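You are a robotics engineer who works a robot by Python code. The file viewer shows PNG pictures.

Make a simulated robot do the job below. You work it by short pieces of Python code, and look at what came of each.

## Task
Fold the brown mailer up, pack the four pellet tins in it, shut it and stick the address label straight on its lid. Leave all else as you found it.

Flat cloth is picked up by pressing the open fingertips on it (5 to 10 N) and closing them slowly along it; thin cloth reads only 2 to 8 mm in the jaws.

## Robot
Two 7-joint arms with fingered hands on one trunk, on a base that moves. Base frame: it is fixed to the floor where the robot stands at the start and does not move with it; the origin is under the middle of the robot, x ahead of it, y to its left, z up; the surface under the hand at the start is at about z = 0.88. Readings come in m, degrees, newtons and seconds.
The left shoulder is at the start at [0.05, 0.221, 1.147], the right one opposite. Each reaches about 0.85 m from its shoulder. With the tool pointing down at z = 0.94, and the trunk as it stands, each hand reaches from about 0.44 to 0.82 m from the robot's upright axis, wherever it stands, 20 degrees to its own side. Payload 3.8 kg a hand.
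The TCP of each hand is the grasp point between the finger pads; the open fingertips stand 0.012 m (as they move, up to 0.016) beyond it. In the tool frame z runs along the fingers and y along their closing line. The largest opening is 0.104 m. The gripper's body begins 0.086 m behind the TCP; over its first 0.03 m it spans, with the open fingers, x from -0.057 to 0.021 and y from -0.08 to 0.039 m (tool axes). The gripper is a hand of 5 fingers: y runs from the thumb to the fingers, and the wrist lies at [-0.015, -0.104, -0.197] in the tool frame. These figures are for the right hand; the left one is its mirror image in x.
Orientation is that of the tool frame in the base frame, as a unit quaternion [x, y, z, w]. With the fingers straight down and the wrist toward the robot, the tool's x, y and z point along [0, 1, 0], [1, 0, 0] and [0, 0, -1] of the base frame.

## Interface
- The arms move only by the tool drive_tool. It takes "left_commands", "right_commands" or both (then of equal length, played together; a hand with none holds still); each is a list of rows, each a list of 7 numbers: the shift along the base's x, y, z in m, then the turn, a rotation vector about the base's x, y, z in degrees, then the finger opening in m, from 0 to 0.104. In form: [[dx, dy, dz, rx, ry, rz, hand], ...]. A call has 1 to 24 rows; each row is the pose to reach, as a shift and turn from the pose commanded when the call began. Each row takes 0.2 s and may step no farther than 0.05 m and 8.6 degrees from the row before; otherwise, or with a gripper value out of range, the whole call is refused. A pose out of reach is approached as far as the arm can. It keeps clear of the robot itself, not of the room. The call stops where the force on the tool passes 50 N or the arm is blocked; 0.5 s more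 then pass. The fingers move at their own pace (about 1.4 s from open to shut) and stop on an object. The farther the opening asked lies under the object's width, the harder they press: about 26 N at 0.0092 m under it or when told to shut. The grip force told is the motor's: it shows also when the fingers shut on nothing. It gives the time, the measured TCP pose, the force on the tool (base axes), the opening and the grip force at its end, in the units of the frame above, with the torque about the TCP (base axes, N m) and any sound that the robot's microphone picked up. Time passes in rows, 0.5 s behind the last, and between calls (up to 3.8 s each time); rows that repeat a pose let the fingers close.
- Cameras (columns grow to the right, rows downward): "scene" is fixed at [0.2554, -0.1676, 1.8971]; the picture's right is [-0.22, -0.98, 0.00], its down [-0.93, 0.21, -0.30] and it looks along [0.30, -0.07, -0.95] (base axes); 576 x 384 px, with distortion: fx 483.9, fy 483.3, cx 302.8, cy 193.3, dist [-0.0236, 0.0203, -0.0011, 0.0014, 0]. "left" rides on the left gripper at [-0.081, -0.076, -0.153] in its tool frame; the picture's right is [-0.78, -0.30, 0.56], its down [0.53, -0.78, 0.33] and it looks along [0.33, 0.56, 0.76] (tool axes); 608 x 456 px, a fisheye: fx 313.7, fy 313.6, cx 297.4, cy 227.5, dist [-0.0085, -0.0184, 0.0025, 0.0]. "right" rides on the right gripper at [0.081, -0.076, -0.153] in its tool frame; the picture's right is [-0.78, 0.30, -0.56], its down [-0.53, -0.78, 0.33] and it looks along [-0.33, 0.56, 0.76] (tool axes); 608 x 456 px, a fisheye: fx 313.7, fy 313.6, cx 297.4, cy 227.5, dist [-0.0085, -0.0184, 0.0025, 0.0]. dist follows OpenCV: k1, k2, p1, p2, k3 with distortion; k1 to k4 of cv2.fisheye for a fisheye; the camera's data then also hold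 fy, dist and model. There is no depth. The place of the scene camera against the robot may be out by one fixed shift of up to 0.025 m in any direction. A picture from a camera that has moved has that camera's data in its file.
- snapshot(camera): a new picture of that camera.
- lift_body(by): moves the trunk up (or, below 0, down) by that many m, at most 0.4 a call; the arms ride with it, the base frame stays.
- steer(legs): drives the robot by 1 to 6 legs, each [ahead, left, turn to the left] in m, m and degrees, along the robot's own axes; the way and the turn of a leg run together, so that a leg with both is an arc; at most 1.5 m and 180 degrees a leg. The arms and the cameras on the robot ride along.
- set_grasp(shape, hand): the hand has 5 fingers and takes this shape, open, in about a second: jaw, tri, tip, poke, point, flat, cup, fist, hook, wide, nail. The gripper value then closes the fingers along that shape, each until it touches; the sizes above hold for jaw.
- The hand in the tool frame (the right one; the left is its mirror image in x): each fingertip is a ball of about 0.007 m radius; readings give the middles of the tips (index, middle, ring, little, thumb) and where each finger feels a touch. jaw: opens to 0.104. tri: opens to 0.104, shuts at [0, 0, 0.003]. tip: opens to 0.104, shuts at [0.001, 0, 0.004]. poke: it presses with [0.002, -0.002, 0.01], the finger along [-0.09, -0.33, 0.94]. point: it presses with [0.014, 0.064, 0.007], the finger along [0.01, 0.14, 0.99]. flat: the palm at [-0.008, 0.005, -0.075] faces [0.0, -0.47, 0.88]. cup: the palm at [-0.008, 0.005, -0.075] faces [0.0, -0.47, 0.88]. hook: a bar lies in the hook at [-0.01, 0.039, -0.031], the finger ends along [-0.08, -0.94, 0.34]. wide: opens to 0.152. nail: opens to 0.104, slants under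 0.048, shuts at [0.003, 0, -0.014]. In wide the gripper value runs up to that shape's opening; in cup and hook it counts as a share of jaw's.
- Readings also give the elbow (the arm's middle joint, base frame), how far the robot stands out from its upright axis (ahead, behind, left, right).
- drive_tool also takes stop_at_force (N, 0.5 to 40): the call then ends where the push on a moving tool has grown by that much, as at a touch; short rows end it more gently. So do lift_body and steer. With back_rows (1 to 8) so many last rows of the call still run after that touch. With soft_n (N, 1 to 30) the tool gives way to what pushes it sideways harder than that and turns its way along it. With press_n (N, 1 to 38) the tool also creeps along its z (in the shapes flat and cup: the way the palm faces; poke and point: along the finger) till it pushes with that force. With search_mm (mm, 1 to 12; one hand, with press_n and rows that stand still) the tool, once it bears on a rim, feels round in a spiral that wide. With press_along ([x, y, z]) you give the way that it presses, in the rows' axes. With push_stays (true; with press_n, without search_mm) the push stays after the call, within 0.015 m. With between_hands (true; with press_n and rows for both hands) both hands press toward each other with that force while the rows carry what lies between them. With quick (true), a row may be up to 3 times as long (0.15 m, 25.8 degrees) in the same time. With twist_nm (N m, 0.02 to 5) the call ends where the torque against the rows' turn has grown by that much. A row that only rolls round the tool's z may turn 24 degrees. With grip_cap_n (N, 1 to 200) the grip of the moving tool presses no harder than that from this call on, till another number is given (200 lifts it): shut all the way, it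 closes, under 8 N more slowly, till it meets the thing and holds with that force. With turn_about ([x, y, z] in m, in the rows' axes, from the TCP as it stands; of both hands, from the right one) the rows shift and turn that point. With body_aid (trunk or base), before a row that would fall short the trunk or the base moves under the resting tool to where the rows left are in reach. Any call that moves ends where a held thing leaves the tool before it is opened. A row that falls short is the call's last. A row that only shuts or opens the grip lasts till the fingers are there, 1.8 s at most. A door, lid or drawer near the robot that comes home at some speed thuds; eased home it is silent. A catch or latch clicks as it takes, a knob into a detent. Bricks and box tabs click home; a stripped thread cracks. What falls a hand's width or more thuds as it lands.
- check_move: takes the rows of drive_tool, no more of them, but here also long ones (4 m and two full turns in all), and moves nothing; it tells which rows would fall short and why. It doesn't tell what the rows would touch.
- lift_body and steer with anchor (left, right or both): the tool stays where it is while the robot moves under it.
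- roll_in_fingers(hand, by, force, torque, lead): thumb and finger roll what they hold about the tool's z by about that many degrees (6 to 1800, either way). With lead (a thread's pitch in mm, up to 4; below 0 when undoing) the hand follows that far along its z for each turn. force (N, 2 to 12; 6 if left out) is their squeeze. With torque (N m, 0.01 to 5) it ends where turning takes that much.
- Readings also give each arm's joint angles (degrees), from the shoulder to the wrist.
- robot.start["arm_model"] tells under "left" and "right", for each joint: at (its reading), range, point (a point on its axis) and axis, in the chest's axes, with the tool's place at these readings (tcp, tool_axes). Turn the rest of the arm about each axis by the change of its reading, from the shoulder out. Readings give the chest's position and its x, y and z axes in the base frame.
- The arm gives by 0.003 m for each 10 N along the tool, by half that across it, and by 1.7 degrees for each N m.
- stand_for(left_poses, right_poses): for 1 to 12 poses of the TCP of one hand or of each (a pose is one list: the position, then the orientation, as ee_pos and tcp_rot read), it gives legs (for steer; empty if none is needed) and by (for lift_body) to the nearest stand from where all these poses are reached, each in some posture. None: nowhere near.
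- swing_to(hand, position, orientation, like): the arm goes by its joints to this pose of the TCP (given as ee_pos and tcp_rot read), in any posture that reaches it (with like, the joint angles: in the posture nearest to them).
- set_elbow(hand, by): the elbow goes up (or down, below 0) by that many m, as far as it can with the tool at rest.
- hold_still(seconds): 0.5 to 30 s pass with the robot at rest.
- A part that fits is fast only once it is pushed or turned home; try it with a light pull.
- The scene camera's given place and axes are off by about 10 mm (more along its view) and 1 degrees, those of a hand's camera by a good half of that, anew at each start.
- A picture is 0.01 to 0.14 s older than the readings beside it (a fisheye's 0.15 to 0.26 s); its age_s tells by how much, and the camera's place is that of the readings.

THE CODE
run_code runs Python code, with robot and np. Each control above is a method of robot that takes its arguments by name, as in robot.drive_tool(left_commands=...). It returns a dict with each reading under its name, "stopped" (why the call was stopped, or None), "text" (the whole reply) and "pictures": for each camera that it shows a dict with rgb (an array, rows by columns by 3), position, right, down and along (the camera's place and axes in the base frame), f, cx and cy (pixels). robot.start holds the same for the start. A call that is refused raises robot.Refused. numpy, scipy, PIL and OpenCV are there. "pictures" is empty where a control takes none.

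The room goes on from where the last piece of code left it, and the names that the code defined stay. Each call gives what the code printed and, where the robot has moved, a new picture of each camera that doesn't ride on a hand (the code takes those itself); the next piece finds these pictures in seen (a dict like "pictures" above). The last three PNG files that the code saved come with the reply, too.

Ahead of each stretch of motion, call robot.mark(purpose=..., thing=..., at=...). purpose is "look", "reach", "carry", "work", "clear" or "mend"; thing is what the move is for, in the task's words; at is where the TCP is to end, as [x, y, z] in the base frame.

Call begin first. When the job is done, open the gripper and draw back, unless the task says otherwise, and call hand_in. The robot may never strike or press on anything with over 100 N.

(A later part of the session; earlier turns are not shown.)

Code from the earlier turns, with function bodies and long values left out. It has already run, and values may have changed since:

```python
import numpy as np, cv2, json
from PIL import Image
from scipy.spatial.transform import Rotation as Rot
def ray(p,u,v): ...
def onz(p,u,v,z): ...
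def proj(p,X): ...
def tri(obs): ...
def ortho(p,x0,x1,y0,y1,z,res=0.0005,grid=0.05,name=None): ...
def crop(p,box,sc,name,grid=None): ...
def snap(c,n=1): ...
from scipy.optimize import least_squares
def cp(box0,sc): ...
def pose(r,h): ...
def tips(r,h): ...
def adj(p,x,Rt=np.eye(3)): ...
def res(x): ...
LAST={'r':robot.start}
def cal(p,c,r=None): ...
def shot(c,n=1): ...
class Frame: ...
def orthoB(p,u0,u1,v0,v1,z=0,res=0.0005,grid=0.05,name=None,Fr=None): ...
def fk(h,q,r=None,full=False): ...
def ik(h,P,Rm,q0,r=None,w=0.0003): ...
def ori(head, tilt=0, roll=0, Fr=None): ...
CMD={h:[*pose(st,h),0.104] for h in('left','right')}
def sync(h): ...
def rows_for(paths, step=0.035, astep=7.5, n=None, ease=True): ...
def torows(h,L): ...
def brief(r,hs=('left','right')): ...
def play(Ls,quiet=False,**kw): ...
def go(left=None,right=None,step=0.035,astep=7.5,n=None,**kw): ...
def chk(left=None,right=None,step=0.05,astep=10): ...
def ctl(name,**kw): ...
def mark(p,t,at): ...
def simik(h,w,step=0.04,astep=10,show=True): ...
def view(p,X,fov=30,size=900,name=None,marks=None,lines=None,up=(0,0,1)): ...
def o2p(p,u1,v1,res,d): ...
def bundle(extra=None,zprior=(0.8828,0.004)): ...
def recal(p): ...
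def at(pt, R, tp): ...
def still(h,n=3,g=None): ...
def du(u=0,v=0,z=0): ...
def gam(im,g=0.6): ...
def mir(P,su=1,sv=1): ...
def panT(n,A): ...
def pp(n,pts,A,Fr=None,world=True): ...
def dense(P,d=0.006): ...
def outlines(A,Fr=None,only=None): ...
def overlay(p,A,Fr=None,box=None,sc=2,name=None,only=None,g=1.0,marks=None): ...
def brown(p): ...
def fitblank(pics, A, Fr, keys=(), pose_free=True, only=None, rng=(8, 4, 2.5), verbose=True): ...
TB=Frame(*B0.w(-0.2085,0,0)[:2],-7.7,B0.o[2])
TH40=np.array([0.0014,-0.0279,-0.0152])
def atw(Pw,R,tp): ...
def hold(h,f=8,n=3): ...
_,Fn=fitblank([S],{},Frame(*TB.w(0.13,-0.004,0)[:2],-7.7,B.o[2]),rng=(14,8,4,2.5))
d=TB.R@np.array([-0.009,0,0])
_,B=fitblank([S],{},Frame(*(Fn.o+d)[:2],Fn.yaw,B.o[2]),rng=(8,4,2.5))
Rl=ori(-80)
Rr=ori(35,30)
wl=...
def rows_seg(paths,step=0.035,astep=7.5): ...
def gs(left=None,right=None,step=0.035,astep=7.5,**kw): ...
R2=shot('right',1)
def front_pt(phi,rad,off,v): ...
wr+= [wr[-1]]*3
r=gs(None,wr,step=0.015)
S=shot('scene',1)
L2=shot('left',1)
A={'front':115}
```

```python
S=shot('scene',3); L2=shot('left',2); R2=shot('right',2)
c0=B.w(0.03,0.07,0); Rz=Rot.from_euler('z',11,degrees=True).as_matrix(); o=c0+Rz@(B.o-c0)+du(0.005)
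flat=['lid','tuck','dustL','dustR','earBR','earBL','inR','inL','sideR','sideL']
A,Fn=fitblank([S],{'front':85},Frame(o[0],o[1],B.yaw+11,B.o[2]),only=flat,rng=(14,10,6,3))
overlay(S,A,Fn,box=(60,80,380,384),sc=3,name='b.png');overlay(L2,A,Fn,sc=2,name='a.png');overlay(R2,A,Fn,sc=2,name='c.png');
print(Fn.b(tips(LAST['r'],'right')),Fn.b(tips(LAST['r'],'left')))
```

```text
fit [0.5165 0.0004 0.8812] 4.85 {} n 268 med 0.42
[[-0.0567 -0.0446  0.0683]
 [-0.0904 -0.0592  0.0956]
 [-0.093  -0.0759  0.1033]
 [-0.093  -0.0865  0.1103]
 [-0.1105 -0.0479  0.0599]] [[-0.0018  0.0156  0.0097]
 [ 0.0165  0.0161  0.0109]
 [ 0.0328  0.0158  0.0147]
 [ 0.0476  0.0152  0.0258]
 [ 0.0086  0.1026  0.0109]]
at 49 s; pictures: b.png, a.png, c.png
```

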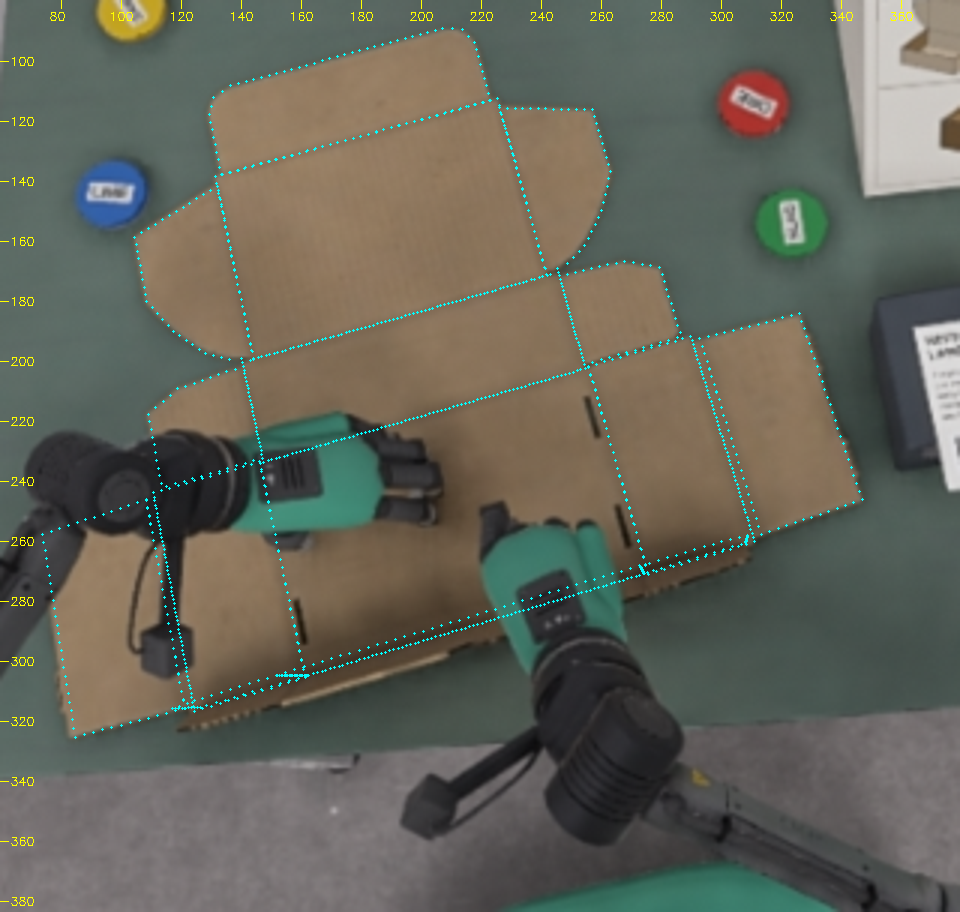

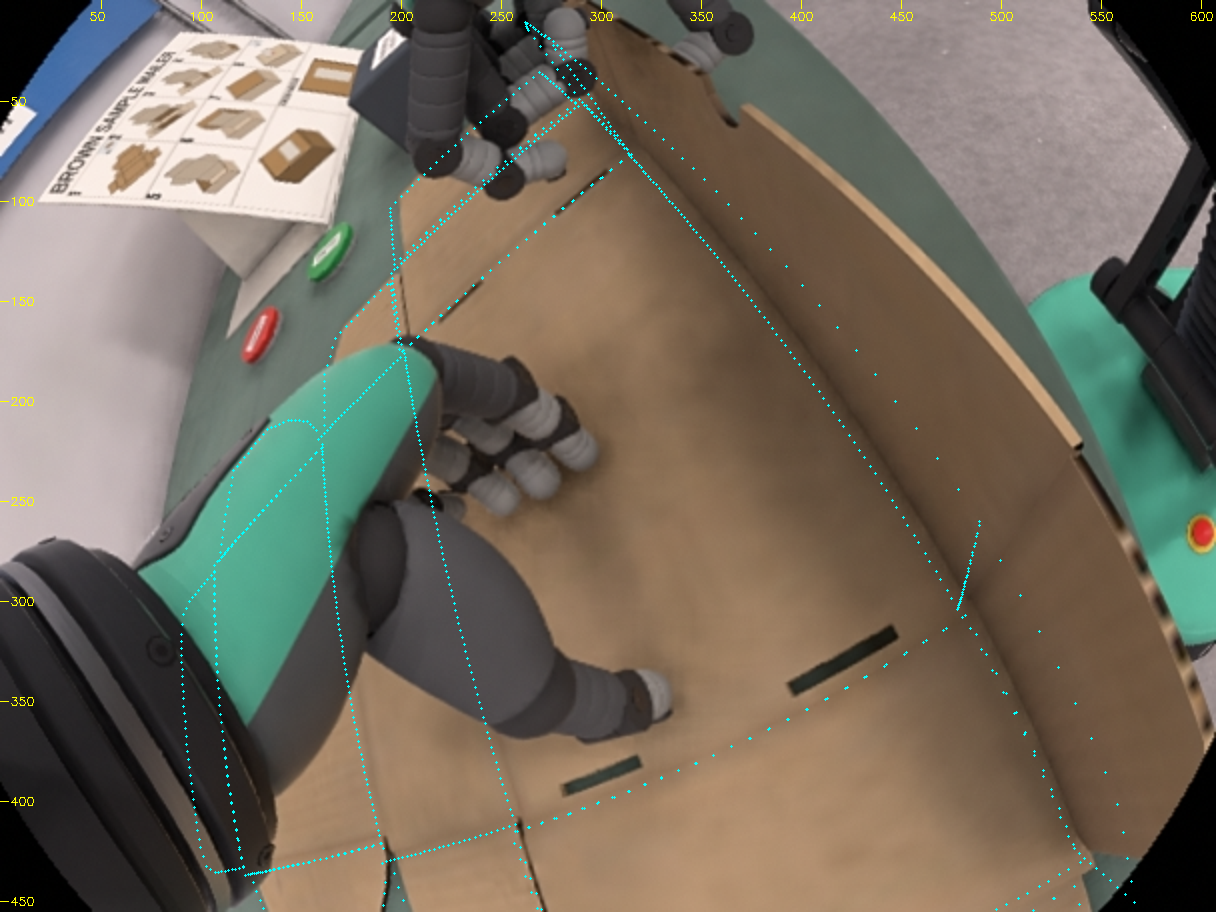

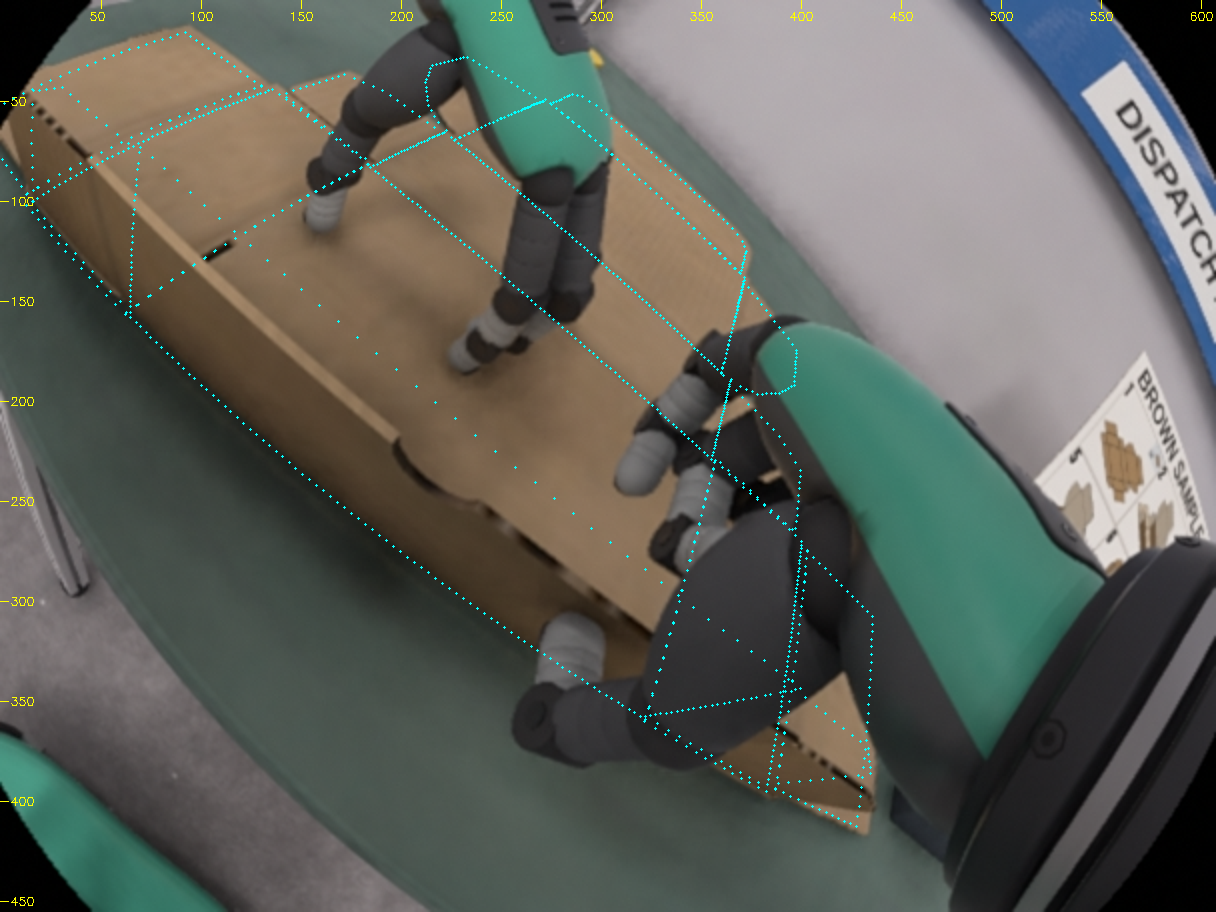

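```python
B=Fn
mark('work','brown mailer',CMD['left'][0])
sync('left'); r=hold('left',23,4); print(r['left_fingertips'])
wr=[]
for ph in range(78,127,8):
    t=(ph-70)/56; R=ori(7-2*t,10-5*t); wr.append((atw(front_pt(ph,0.067-0.002*t,0.008,-0.050-0.006*t),R,TH40),R,0.04))
wr+= [wr[-1]]*3
mark('work','brown mailer',wr[-1][0])
r=gs(None,wr,step=0.015)
S=shot('scene',1); L2=shot('left',1)
A,Fn=fitblank([S],{'front':125},B,only=flat,rng=(6,3))
print(Fn.b(tips(r,'right'))[4])
overlay(L2,A,Fn,sc=2,name='a.png');
```

```text
t 50.1 stopped: None
  left box [0.0082 0.0573 0.0131] err [ 1.3 -1.9 -0.9] ang 0.8 F [ 2.2852  0.9099 23.3   ] w 0.0673 gf 0.0 q [60.2, 29.6, -68.1, 71.1, 93.8, -62.5, -59.2]
  right box [-0.0788 -0.0492  0.0523] err [-2.6073  1.2574 -0.3256] ang 0.2 F [-2.2917  0.1946 -2.8   ] w 0.0415 gf 0.1 q [16.9, 27.9, -41.1, 122.7, 3.7, -75.0, 38.8]
  | left_mean force: [1.53, 0.33, 18.19]
  | left_still pressing with: 23
  | left_touch: [[-0.0099, 0.0435, 0.0111], [0.007, 0.0414, 0.0118], -, -, [-0.0054, -0.049, 0.0111]]
  | right_mean force: [-2.32, -0.87, -2.24]
  | right_touch: [-, -, -, -, [0.0034, -0.0218, -0.0158]]
  | left joints allow a turn about the tool's z of: [50.0, -140.0]
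[[-0.0054, 0.0402, 0.0041], [0.0118, 0.0402, 0.0031], [0.0275, 0.0424, -0.0006], [0.0411, 0.0433, -0.0122], [-0.0003, -0.0438, 0.0016]]
t 52.5 stopped: None
  left box [0.008  0.058  0.0122] err [-0.2  0.7 -0.9] ang 0.1 F [ 0.0208  2.6076 23.5   ] w 0.07 gf 0.0 q [60.2, 29.7, -68.1, 71.3, 93.6, -62.5, -59.0]
  right box [-0.0216 -0.0528  0.0452] err [-3.6669  1.7374  0.5858] ang 0.1 F [-2.6395  0.8263  1.3   ] w 0.0415 gf 0.0 q [27.1, 21.6, -40.4, 107.9, 9.9, -76.6, 35.6]
  | left_mean force: [0.8, 3.11, 23.36]
  | left_still pressing with: 23
  | left_touch: [-, [0.0081, 0.0415, 0.0119], -, -, [-0.0036, -0.0488, 0.0108]]
  | right_mean force: [-3.33, 0.7, 1.21]
  | right_touch: [-, -, -, -, [0.0021, -0.0222, -0.0072]]
  | right joints allow a turn about the tool's z of: [80.0, -200.0]
fit [ 0.5176 -0.0001  0.8812] 5.48 {} n 306 med 0.43
[-0.0532 -0.0495  0.0585]
at 52 s; pictures: scene, a.png
```

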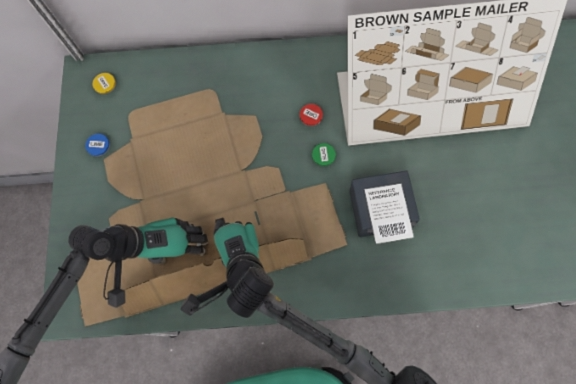

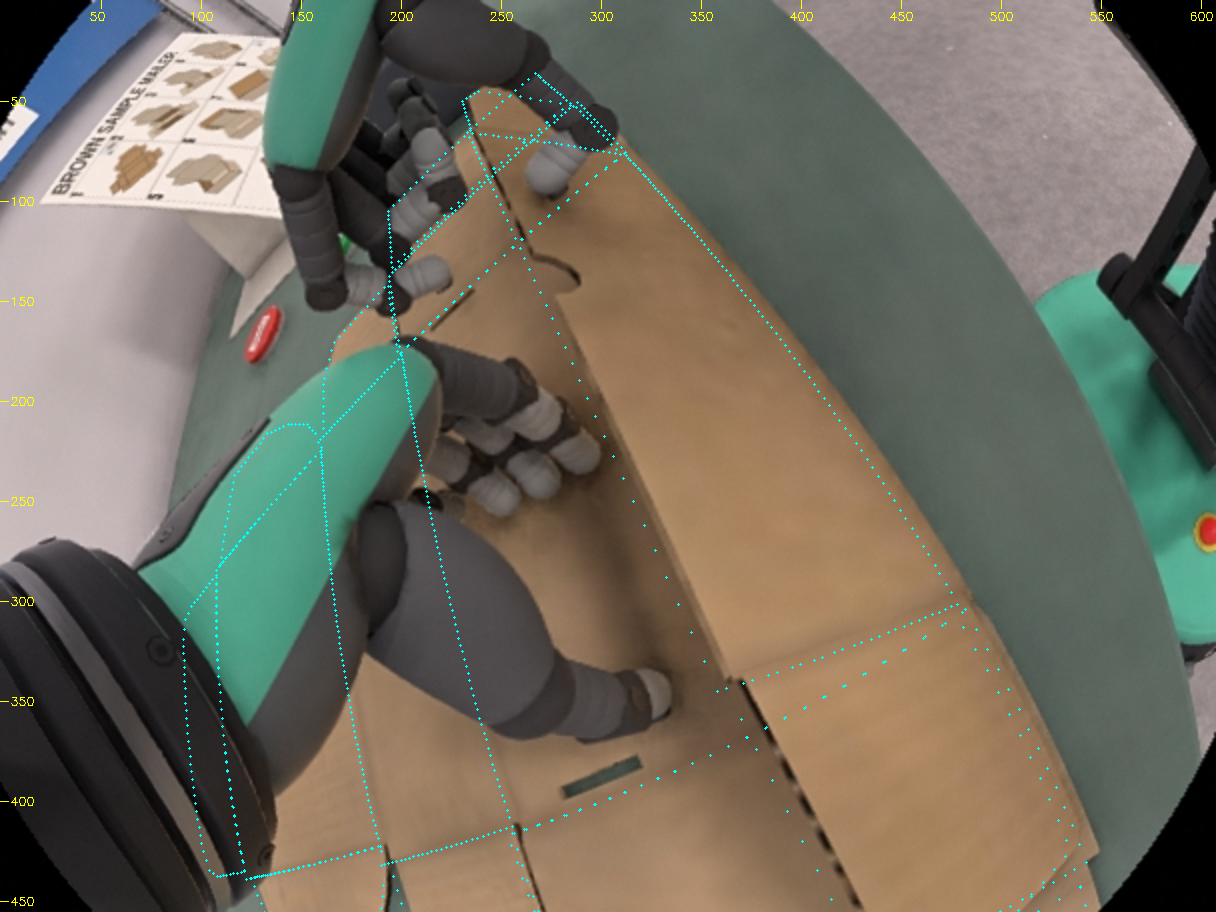

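```python
B=Fn
w=[(B.w(-0.045,-0.052,0.054),ori(3,3),0.05),(B.w(-0.079,-0.048,0.060),ori(0,0),0.085)]
mark('reach','brown mailer',w[-1][0])
r=gs(None,w,step=0.012)
S=shot('scene',2); L2=shot('left',1); R2=shot('right',1)
print(B.b(tips(r,'right')))
overlay(L2,{'front':90},sc=2,name='a.png',only=['front','earFL','earFR','base']);overlay(R2,{'front':90},sc=2,name='b.png',only=['front','earFL','earFR','base']);
```

```text
t 54.8 stopped: None
  left box [0.0075 0.0584 0.0124] err [-0.3  0.6 -0.7] ang 0.3 F [-0.6463  4.7835 24.1   ] w 0.0717 gf 0.0 q [60.2, 29.7, -68.2, 71.4, 93.5, -62.6, -58.8]
  right box [-0.0811 -0.0477  0.0593] err [-2.1178  0.0483 -0.7364] ang 0.3 F [ 0.0995 -0.0095  0.1   ] w 0.0852 gf 0.0 q [23.5, 21.5, -40.5, 117.8, 7.8, -89.7, 40.9]
  | left_still pressing with: 23
  | left_touch: [-, [0.0083, 0.0426, 0.0119], -, -, [-0.0036, -0.0485, 0.011]]
  | right joints allow a turn about the tool's z of: [60.0, -220.0]
[[-0.031  -0.0479  0.0555]
 [-0.085  -0.0567  0.106 ]
 [-0.0886 -0.0729  0.1144]
 [-0.0888 -0.0834  0.1215]
 [-0.1311 -0.0474  0.057 ]]
at 55 s; pictures: scene, a.png, b.png
```

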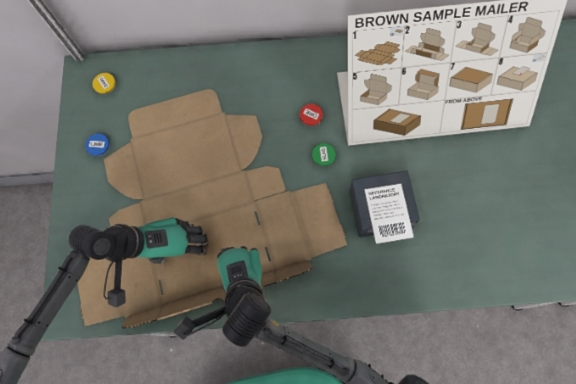

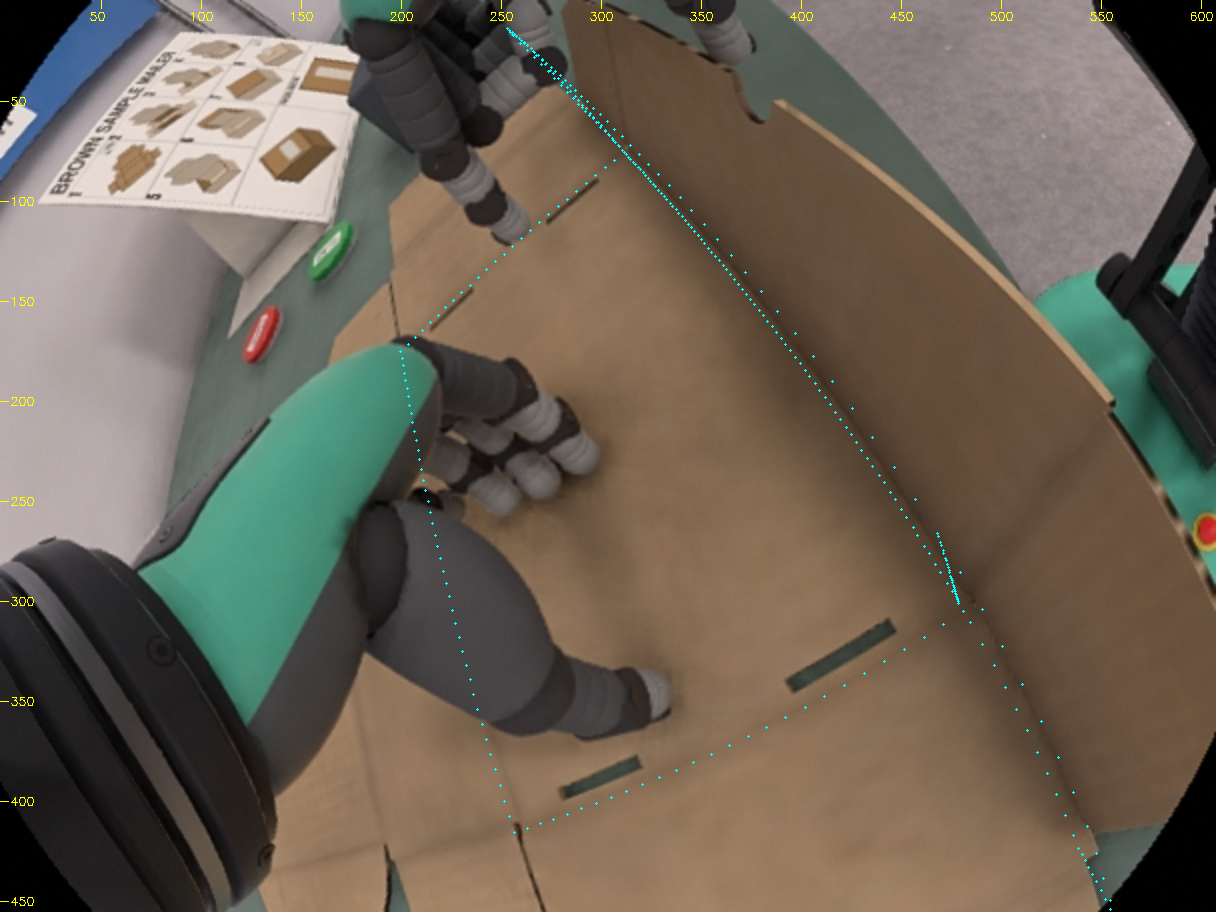

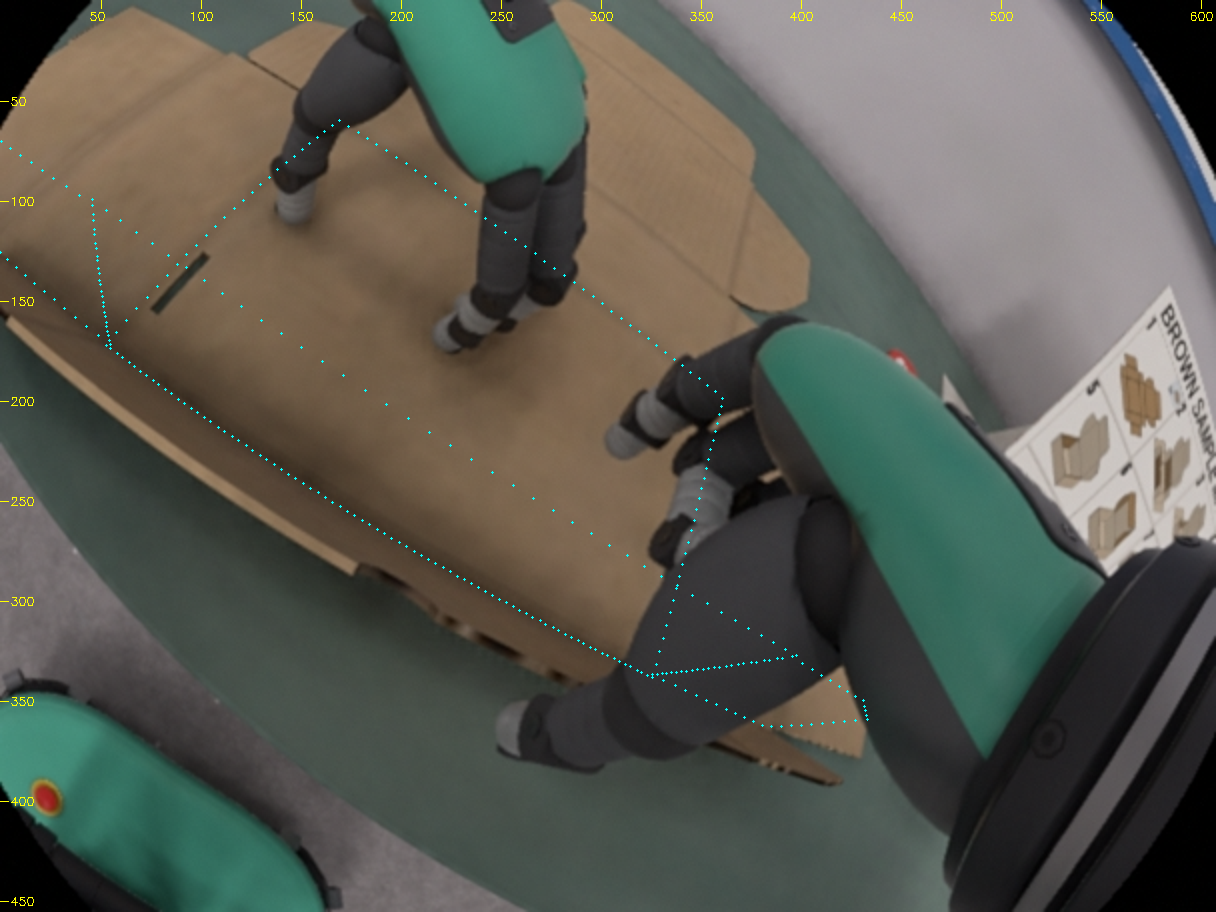

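```python
def fitang(obs,A,keys,Fr=None,free_pose=False):
    # obs: (picture, panel, flat point, pixel)
    Fr=Fr or B
    def un(y):
        A2=dict(A); A2.update(zip(keys,y[3:])); return A2,Frame(y[0],y[1],y[2],Fr.o[2])
    y0=np.array([Fr.o[0],Fr.o[1],Fr.yaw]+[A.get(k,0) for k in keys],float)
    def f(y):
        A2,F2=un(y); return np.concatenate([proj(p,pp(n,q,A2,F2))[0]-uv for p,n,q,uv in obs]+[(y[:3]-y0[:3])*np.array([1,1,.003])*(30 if free_pose else 1e5),(y[3:]-y0[3:])*0.003])
    so=least_squares(f,y0,x_scale=[.001,.001,.3]+[1]*len(keys)); A2,F2=un(so.x)
    print({k:round(A2[k],1) for k in keys},F2.o,'%.2f'%F2.yaw,'res',so.fun[:2*len(obs)].round(1)); return A2,F2
c2=cp((0,0),2)
A,_=fitang([(L2,'front',(-.157,.121),c2(1112,402)),(L2,'front',(-.157,.0105),c2(779,102)),(R2,'front',(-.157,.0105),c2(356,570))],{'front':60},['front'])
Lb=shot('left',1); print(np.abs(Lb['rgb'].astype(int)-L2['rgb']).mean())
overlay(S,A,box=(60,80,380,384),sc=3,name='b.png');
```

```text
{'front': np.float64(61.8)} [ 0.5176 -0.0001  0.8812] 5.48 res [ 0.2  4.9 -2.   0.4 -0.4  4. ]
1.0845236034164358
at 55 s; pictures: b.png
```

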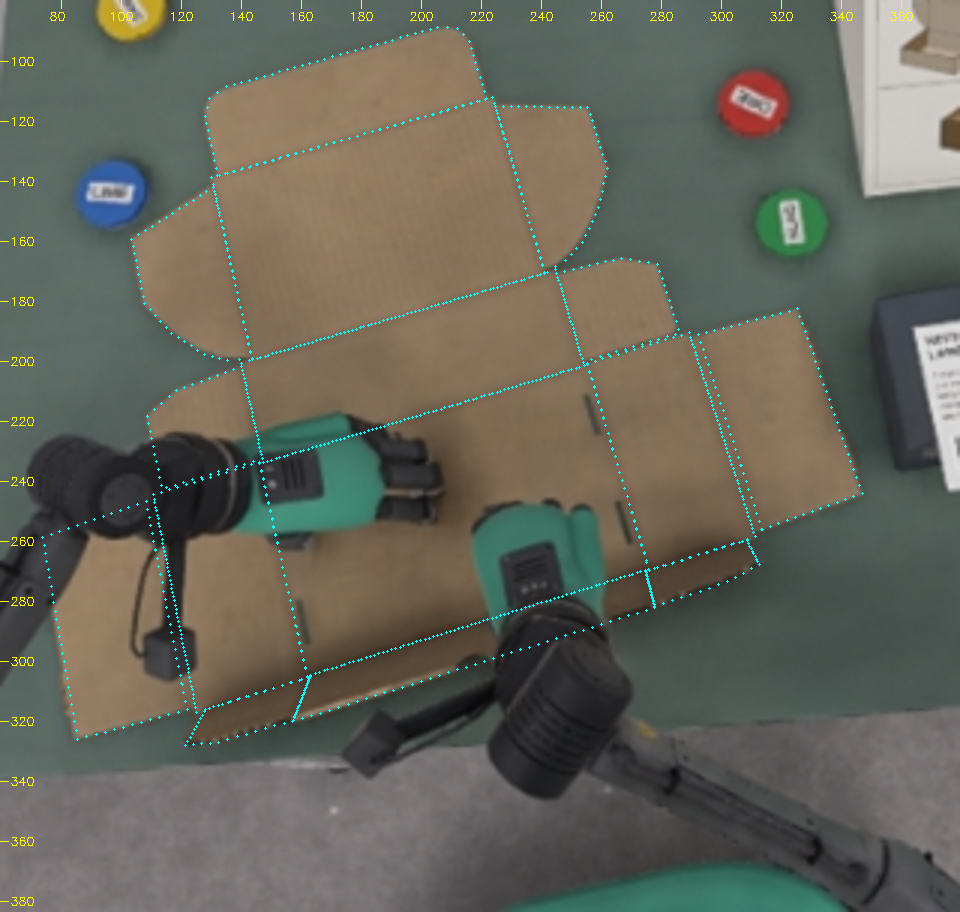

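```python
sync('left'); sync('right')
Rl=ori(-90)
wl=[(CMD['left'][0]+du(0.003,0,0.016),None,0.06),(B.w(0.036,0.062,0.026),Rl,0.06)]
Rr=ori(3,8)
wr=[(B.w(-0.088,-0.052,0.056),ori(2,4),0.07),(atw(front_pt(60,0.066,0.010,-0.056),Rr,TH40),Rr,0.04)]
mark('reach','brown mailer',wl[-1][0])
r=gs(wl,wr,step=0.012)
print(B.b(tips(r,'left')),B.b(tips(r,'right')))
```

```text
t 56.1 stopped: stopped in row 4 (left hand): the held thing left the tool; the commanded pose is now the measured one
  left box [0.0123 0.0626 0.0152] err [-23.6916  -1.6276 -10.8364] ang 2.7 F [-0.4173 -0.1609  0.6   ] w 0.0575 gf 0.0 q [60.7, 29.2, -67.8, 70.0, 93.5, -64.2, -58.8]
  right box [-0.086  -0.0536  0.054 ] err [ 4.6632  2.6884 12.9751] ang 3.7 F [-0.7773  0.2755  0.6   ] w 0.0525 gf 20.2 q [19.6, 25.5, -41.0, 121.6, 5.4, -83.6, 40.7]
  | left_touch: [-, [0.0069, 0.0362, 0.012], -, -, -]
  | right_touch: [-, -, -, -, [0.0, -0.0265, -0.0136]]
  | left joints allow a turn about the tool's z of: [50.0, -200.0]
  | right joints allow a turn about the tool's z of: [70.0, -230.0]
  | stopped in row 4 (left hand): the held thing left the tool; the commanded pose is now the measured one
[[0.0051 0.0261 0.0108]
 [0.0224 0.0258 0.0102]
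 [0.0381 0.0242 0.0145]
 [0.0526 0.0229 0.0258]
 [0.0141 0.0994 0.0124]] [[-0.0561 -0.052   0.0672]
 [-0.0931 -0.0626  0.1004]
 [-0.0965 -0.079   0.1085]
 [-0.0968 -0.0895  0.1156]
 [-0.1199 -0.0551  0.062 ]]
at 56 s; pictures: scene
```

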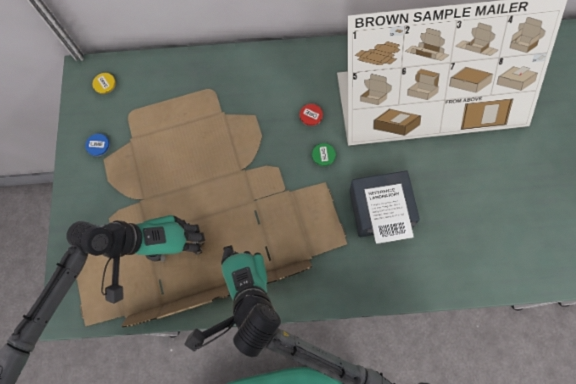

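```python
sync('left'); sync('right'); CMD['left'][2]=0.06; CMD['right'][2]=0.05
wl=[(B.w(0.018,0.062,0.022),Rl,0.06),(B.w(0.034,0.062,0.021),Rl,0.06),(B.w(0.036,0.062,0.0135),Rl,0.06)]
mark('reach','brown mailer',wl[-1][0])
r=gs(wl,None,step=0.012)
mark('work','brown mailer',wl[-1][0])
r=hold('left',23,5)
S=shot('scene',1); A,Fn=fitblank([S],{'front':61},B,only=flat,rng=(6,3))
print(Fn.b(tips(r,'left')),Fn.b(tips(r,'right')),r['right_fingertips'])
```

```text
t 57.5 stopped: None
  left box [0.0353 0.0608 0.0142] err [-0.5916 -1.2276  0.6636] ang 0.2 F [-0.2277 -0.2795  1.8   ] w 0.0603 gf 0.0 q [61.8, 25.8, -66.6, 62.9, 93.8, -64.1, -60.7]
  right box [-0.0862 -0.0538  0.054 ] err [-0.2 -0.2  0. ] ang 0.3 F [-0.2373 -0.3791  0.1   ] w 0.0494 gf 0.1 q [19.6, 25.5, -41.0, 121.6, 5.4, -83.6, 40.7]
  | left_touch: [[-0.0106, 0.04, 0.0122], [0.0086, 0.0377, 0.0124], -, -, -]
  | left joints allow a turn about the tool's z of: [30.0, -180.0]
t 59.0 stopped: None
  left box [0.0361 0.0598 0.0125] err [ 0.3084 -2.2276 -1.0364] ang 0.2 F [-1.7045  3.1772 22.6   ] w 0.0606 gf 0.0 q [61.8, 25.2, -66.5, 62.2, 93.5, -63.9, -61.0]
  right box [-0.0868 -0.0516  0.0555] err [-1.   1.9  1.5] ang 0.2 F [0.5359 0.3504 0.2   ] w 0.0494 gf 0.1 q [19.7, 25.4, -41.0, 121.6, 5.4, -83.6, 40.7]
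  | left_mean force: [-1.64, 1.29, 18.73]
  | left_still pressing with: 23
  | left_touch: [[-0.0094, 0.0393, 0.0126], [0.0081, 0.0358, 0.0116], -, -, [-0.004, -0.0426, 0.0105]]
  | right_mean force: [-0.1, 0.02, 0.01]
  | left joints allow a turn about the tool's z of: [30.0, -180.0]
fit [0.5258 0.0016 0.8812] 6.07 {} n 272 med 0.39
[[0.0222 0.0217 0.008 ]
 [0.0382 0.0228 0.0079]
 [0.0554 0.0212 0.0129]
 [0.0703 0.0213 0.0242]
 [0.0293 0.0978 0.0093]] [[-0.0642 -0.05    0.071 ]
 [-0.103  -0.0606  0.1018]
 [-0.1069 -0.0759  0.11  ]
 [-0.1071 -0.0875  0.117 ]
 [-0.1292 -0.0527  0.0656]] [[0.0006, 0.0327, -0.013], [-0.0088, -0.0039, -0.0468], [-0.024, -0.0076, -0.0553], [-0.0355, -0.0076, -0.0623], [-0.0001, -0.0326, -0.0128]]
at 59 s; pictures: scene
```

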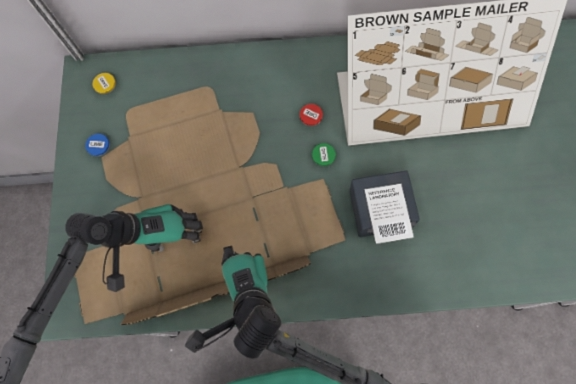

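```python
B=Fn; sync('right')
TH50=np.array([0,-0.0326,-0.0128])
wr=[]
for ph in list(range(64,155,10)):
    t=(ph-60)/94; R=ori(3,5-3*t); wr.append((atw(front_pt(ph,0.066,0.008,-0.054),R,TH50),R,0.05))
wr+= [wr[-1]]*3
mark('work','brown mailer',wr[-1][0])
r=gs(None,wr,step=0.02)
t=B.b(tips(r,'right'))[4]; print(t,180-np.degrees(np.arctan2(t[2],t[0]+0.079))+np.degrees(np.arcsin(0.008/np.hypot(t[2],t[0]+0.079))))
L3=shot('left',1)
if not r['stopped']:
    wr=[]
    for ph in (144,130,116,102):
        R=ori(2,2); wr.append((atw(front_pt(ph,0.066,0.008,-0.054),R,TH50),R,0.05))
    wr.append((B.w(-0.072,-0.05,0.060),ori(0,0),0.075))
    mark('clear','brown mailer',wr[-1][0])
    r=gs(None,wr,step=0.02)
S=shot('scene',2); L2=shot('left',1); R2=shot('right',1)
A,Fn=fitblank([S],{'front':90},B,only=flat,rng=(6,3))
fo=['front','earFL','earFR','base']
overlay(L3,{'front':152},Fn,sc=2,name='c.png',only=fo);overlay(L2,A,Fn,sc=2,name='a.png',only=fo);overlay(R2,A,Fn,sc=2,name='b.png',only=fo);
```

```text
t 62.1 stopped: None
  left box [0.0284 0.0581 0.0128] err [ 0.1 -0.4  0.3] ang 1.0 F [ 4.2101  1.765  22.1   ] w 0.0612 gf 0.1 q [61.6, 25.2, -66.4, 62.0, 93.2, -63.3, -61.0]
  right box [ 0.0069 -0.0536  0.0333] err [-2.7071 -1.6463  8.7953] ang 0.4 F [-12.1715  -1.9247  16.6   ] w 0.0494 gf 0.1 q [33.2, 15.9, -39.9, 94.5, 12.0, -75.4, 32.2]
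  | left_mean force: [3.99, 2.16, 21.89]
  | left_still pressing with: 23
  | left_touch: [[-0.0101, 0.0378, 0.0125], [0.0075, 0.0385, 0.0118], -, -, [-0.0011, -0.0418, 0.012]]
  | right_mean force: [-12.14, -3.44, 15.96]
  | right_touch: [-, -, -, -, [-0.0036, -0.0306, -0.0049]]
  | right joints allow a turn about the tool's z of: [110.0, -120.0]
[-0.0273 -0.0552  0.0468] 144.4186110187644
t 63.9 stopped: None
  left box [0.0287 0.0578 0.0141] err [ 0.5 -0.7  1.6] ang 0.5 F [ 0.3512  0.4655 23.6   ] w 0.0604 gf 0.1 q [61.6, 25.2, -66.3, 62.1, 93.6, -63.8, -61.6]
  right box [-0.0729 -0.0502  0.0588] err [-0.83   -0.2623 -1.2364] ang 0.2 F [-0.6961  0.074  -0.4   ] w 0.0705 gf 0.1 q [25.6, 20.9, -40.1, 114.4, 9.2, -88.2, 39.1]
  | left_still pressing with: 23
  | left_touch: [[-0.0091, 0.0399, 0.0123], [0.0088, 0.0369, 0.012], -, -, [-0.003, -0.0438, 0.0113]]
  | right joints allow a turn about the tool's z of: [60.0, -220.0]
fit [ 0.5324 -0.0001  0.8812] 8.56 {} n 276 med 0.45
at 64 s; pictures: scene, c.png, a.png, b.png
```

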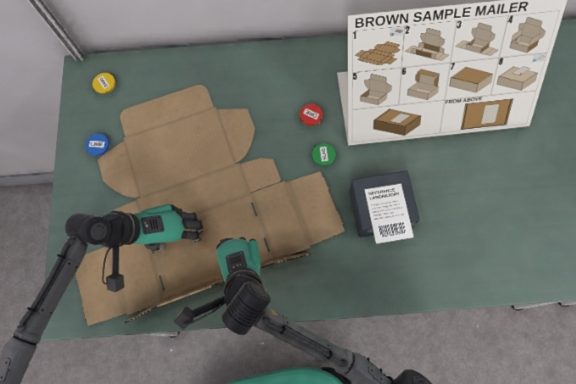

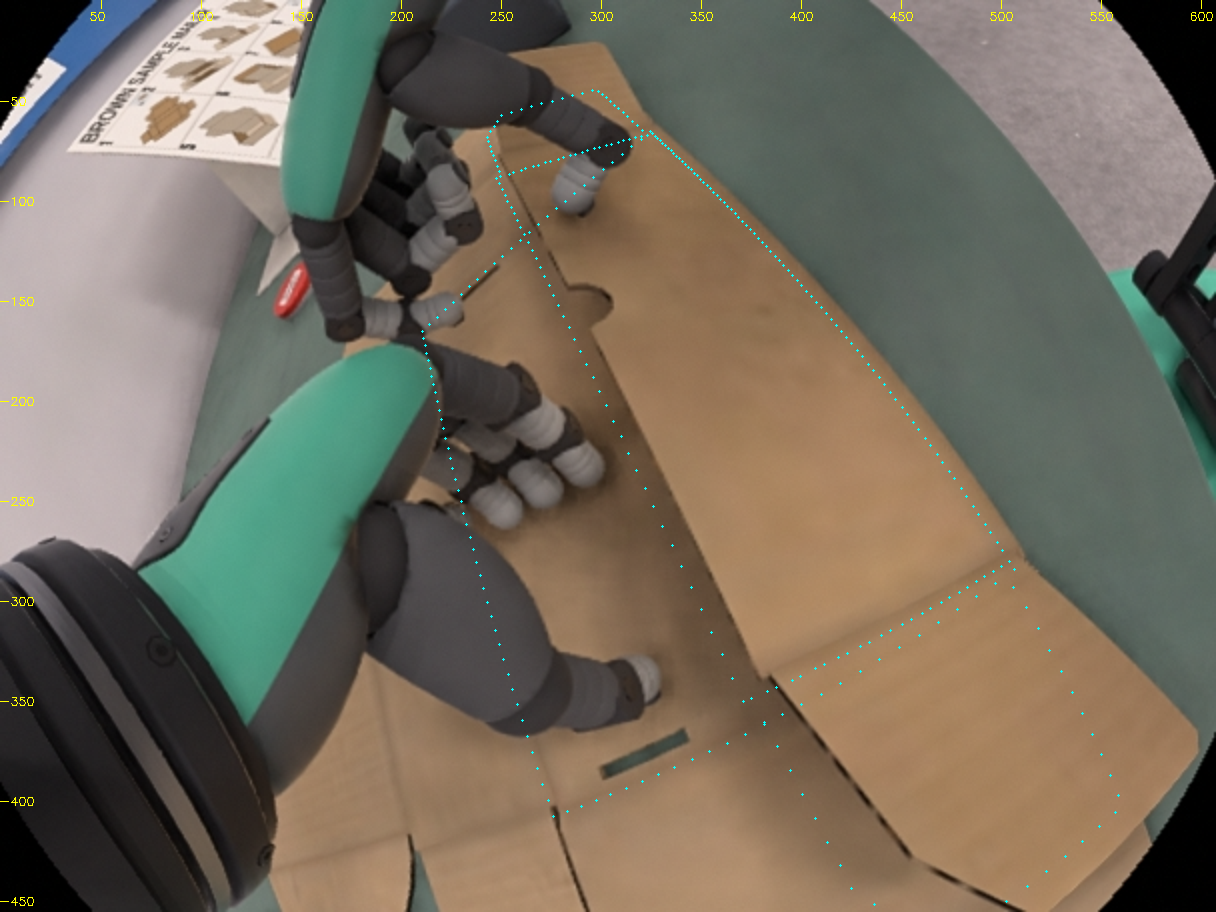

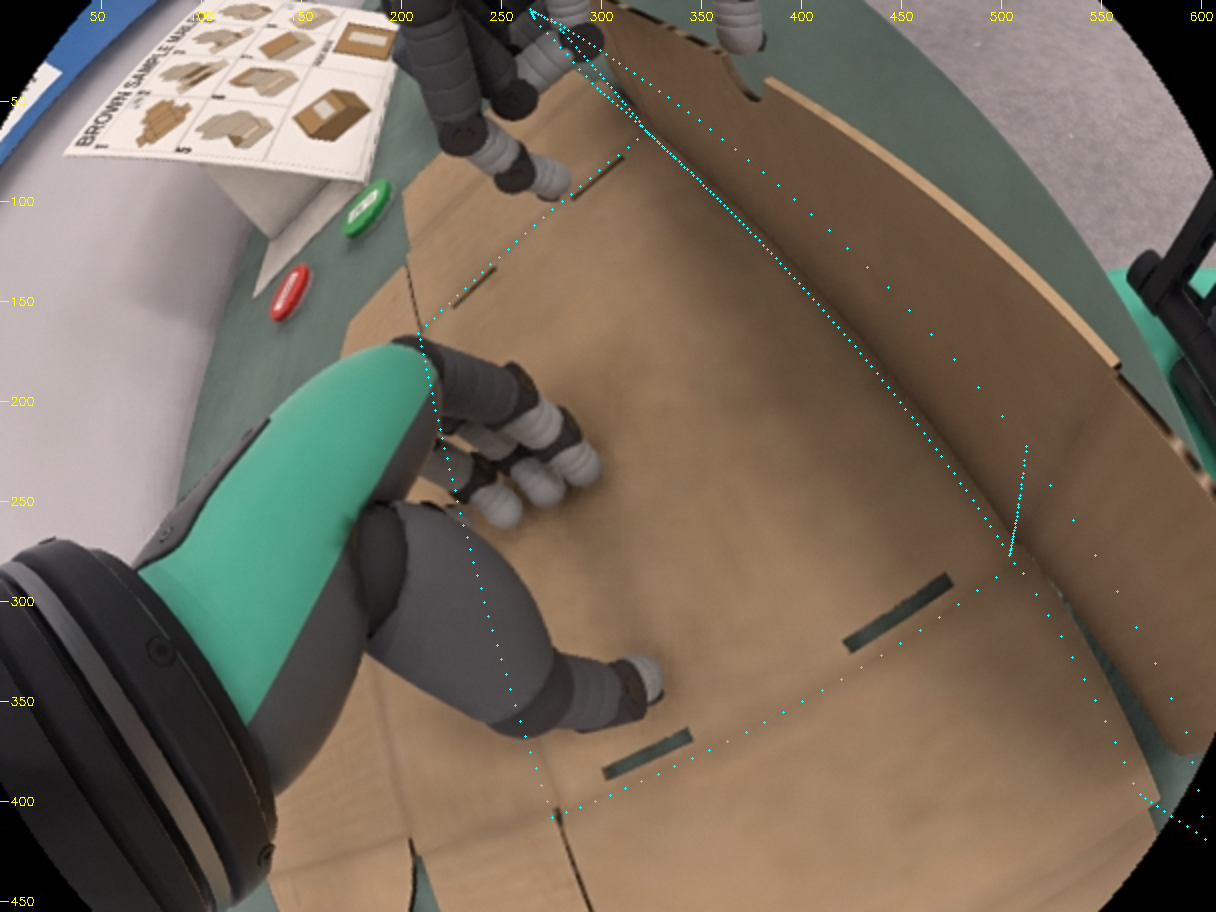

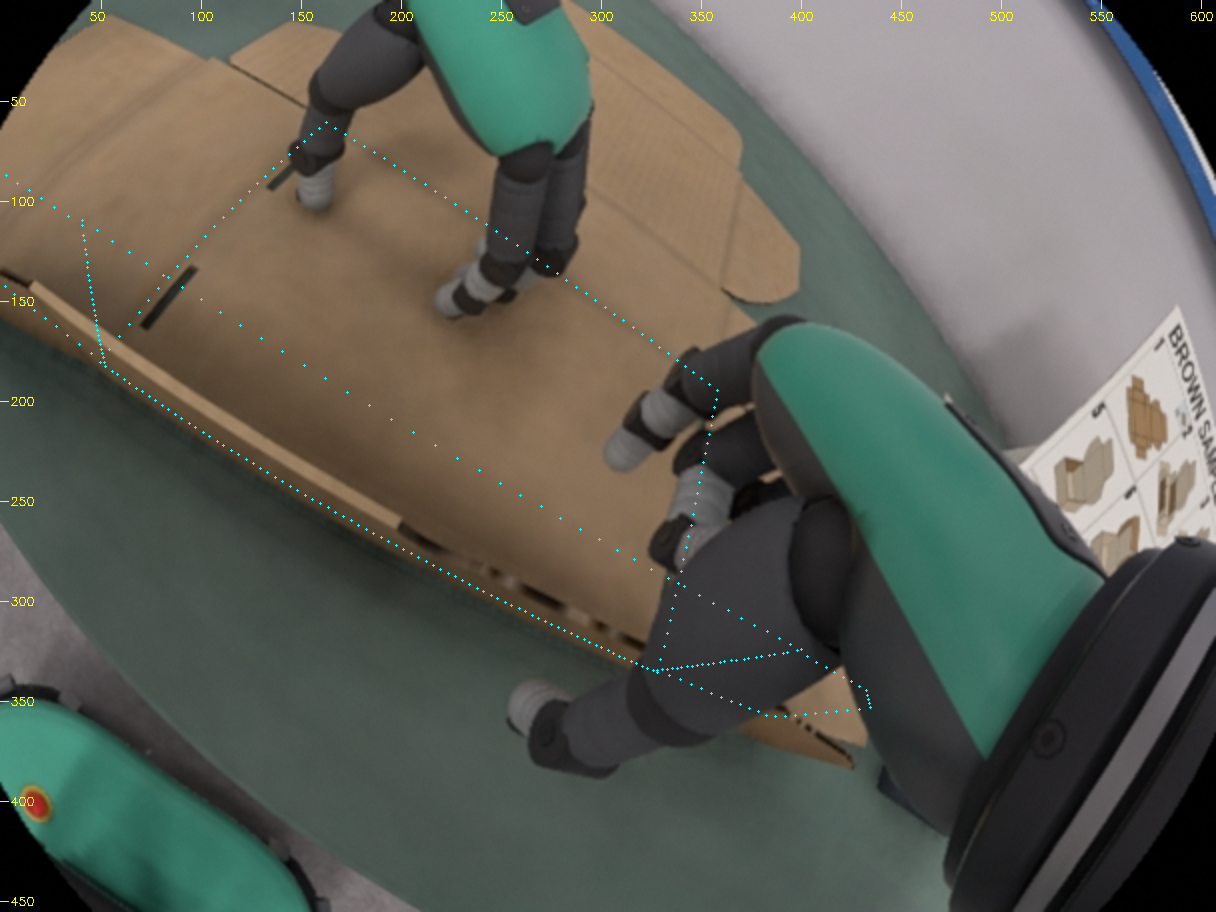

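```python
B=Fn
A,_=fitang([(L2,'front',(-.157,.121),c2(1118,368)),(L2,'front',(-.157,.0105),c2(768,78)),(R2,'front',(-.157,.0105),c2(402,521)),(R2,'front',(-.157,.121),c2(33,286))],{'front':73},['front'])
fitang([(L3,'front',(-.157,.121),c2(760,678)),(L3,'front',(-.157,.0105),c2(592,329))],{'front':140},['front'])
def unload(h):
    # after a press the commanded pose lies below the measured one
    sync(h); CMD[h][0]=CMD[h][0]-np.array([0,0,0.00052*max(0,LAST['r'][h+'_wrist_force'][2])])
unload('left'); sync('right')
BN=Frame(0.470,0.0,10.0,B.o[2])   # where the blank is to lie
wl=[(CMD['left'][0]+[0,0.003,0.035],None,0.066),(B.w(0.045,0.16,0.085),ori(-88,8),0.09),(BN.w(0.11,0.30,0.075),ori(-90,16,Fr=BN),0.104)]
wr=[(B.w(-0.084,-0.05,0.075),ori(0,0),0.08),(B.w(-0.09,-0.02,0.095),ori(0,0),0.095),(B.w(-0.092,0.055,0.097),ori(0,0),0.104)]
c=chk(wl,wr); simik('left',wl,0.06,15);
```

```text
{'front': np.float64(74.4)} [ 0.5324 -0.0001  0.8812] 8.56 res [-0.6  3.1 -2.1  1.5  0.3  3.5 -1.7  0.5]
{'front': np.float64(140.7)} [ 0.5324 -0.0001  0.8812] 8.56 res [-2.   2.7 -5.1 -2.8]
every row is in reach
left fingertips at the last pose, as now bent (base frame): [[0.525, 0.279, 0.96], [0.542, 0.281, 0.96], [0.558, 0.286, 0.964], [0.572, 0.292, 0.974], [0.519, 0.352, 0.941]]
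right fingertips at the last pose, as now bent (base frame): [[0.477, 0.047, 0.974], [0.431, 0.031, 1.025], [0.431, 0.015, 1.033], [0.432, 0.003, 1.04], [0.39, 0.033, 0.976]]
[0.03  0.084 0.047] [ 62.  30. -64.  67.  96. -66. -60.] 0.0000 0.0 elb [0.256 0.346 1.143] ws 0.550
[0.04  0.137 0.073] [ 61.  38. -59.  70. 101. -68. -63.] 0.0000 0.0 elb [0.237 0.381 1.149] ws 0.544
[0.044 0.193 0.083] [ 58.  44. -55.  69. 108. -70. -70.] 0.0000 0.0 elb [0.216 0.407 1.151] ws 0.545
[0.042 0.253 0.079] [ 55.  49. -51.  65. 113. -74. -79.] 0.0000 0.0 elb [0.198 0.426 1.152] ws 0.555
[0.041 0.312 0.075] [ 54.  51. -48.  57. 118. -81. -88.] 0.0000 0.0 elb [0.189 0.434 1.154] ws 0.573
at 64 s; pictures: scene
```

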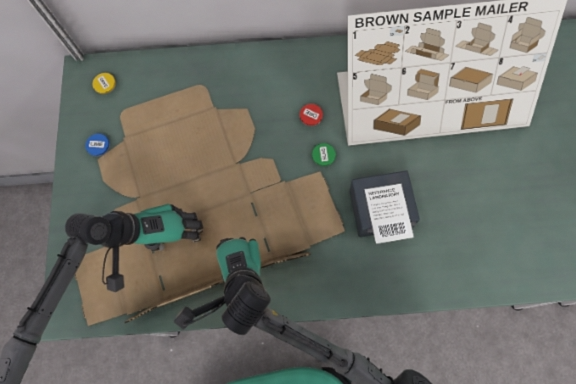

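```python
mark('reach','brown mailer',wl[-1][0])
r=gs(wl,wr,step=[0.02,0.035,0.035])
if not r['stopped']:
    r=ctl('set_grasp',shape='flat',hand='left'); r=ctl('set_grasp',shape='jaw',hand='right')
    CMD['left'][2]=0.104; CMD['right'][2]=0.104
    print(r['left_fingertips'],r['right_fingertips'],r['chest position'])
    S=shot('scene',2); L2=shot('left',1); R2=shot('right',1)
    A,Fn=fitblank([S],{'front':74},B,only=flat,rng=(6,3))
    Image.fromarray(np.hstack([overlay(L2,A,Fn,sc=2,marks=tips(r,'left')),overlay(R2,A,Fn,sc=2,marks=tips(r,'left'))])).resize((1824,684)).save('a.png')
    overlay(S,A,Fn,box=(0,80,380,384),sc=3,name='b.png',marks=tips(r,'left'));
```

```text
t 67.2 stopped: None
  left box [0.0391 0.3138 0.0739] err [-1.9344  1.4564 -1.1364] ang 0.8 F [ 0.6284  0.8155 -0.4   ] w 0.101 gf 0.1 q [53.0, 51.2, -46.8, 57.9, 117.5, -81.5, -87.5]
  right box [-0.0913  0.0549  0.0972] err [0.6792 0.036  0.1636] ang 0.1 F [ 0.974  -0.2477 -0.3   ] w 0.1015 gf 0.1 q [37.7, 12.0, -53.7, 112.1, 9.1, -97.4, 49.2]
  | left joints allow a turn about the tool's z of: [40.0, -250.0]
  | right joints allow a turn about the tool's z of: [30.0, -220.0]
t 68.2 stopped: None
  left box [0.0391 0.3139 0.0738] err [-1.9344  1.5564 -1.2364] ang 0.9 F [ 0.5837  0.5189 -0.1   ] w 0.0003 gf 0.0 q [53.0, 51.2, -46.8, 57.9, 117.5, -81.5, -87.5]
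  right box [-0.0911  0.055   0.0971] err [0.8792 0.136  0.0636] ang 0.1 F [ 0.8602 -0.3317  0.6   ] w 0.1015 gf 0.1 q [37.7, 12.0, -53.7, 112.0, 9.1, -97.4, 49.2]
t 69.0 stopped: None
  left box [0.0392 0.3138 0.0737] err [-1.8344  1.4564 -1.3364] ang 0.8 F [ 0.0096 -0.6082  0.6   ] w 0.0003 gf 0.0 q [53.0, 51.2, -46.8, 57.9, 117.5, -81.5, -87.5]
  right box [-0.0909  0.0552  0.0967] err [ 1.0792  0.336  -0.3364] ang 0.3 F [ 0.2967 -0.0447  1.    ] w 0.1006 gf 0.0 q [37.7, 12.0, -53.7, 112.0, 9.1, -97.3, 49.2]
[[-0.0113, 0.0917, -0.0196], [0.0114, 0.106, -0.0203], [0.0327, 0.097, -0.0237], [0.0536, 0.0729, -0.0325], [-0.0399, 0.0575, -0.0475]] [[0.0061, 0.057, 0.0031], [-0.0109, 0.0537, 0.0045], [-0.0276, 0.0536, 0.0006], [-0.0416, 0.0448, -0.0139], [-0.0003, -0.0592, 0.0019]] [-0.0179, 0.0011, 1.2642]
fit [0.5325 0.     0.8812] 8.55 {} n 321 med 0.48
at 69 s; pictures: scene, a.png, b.png
```

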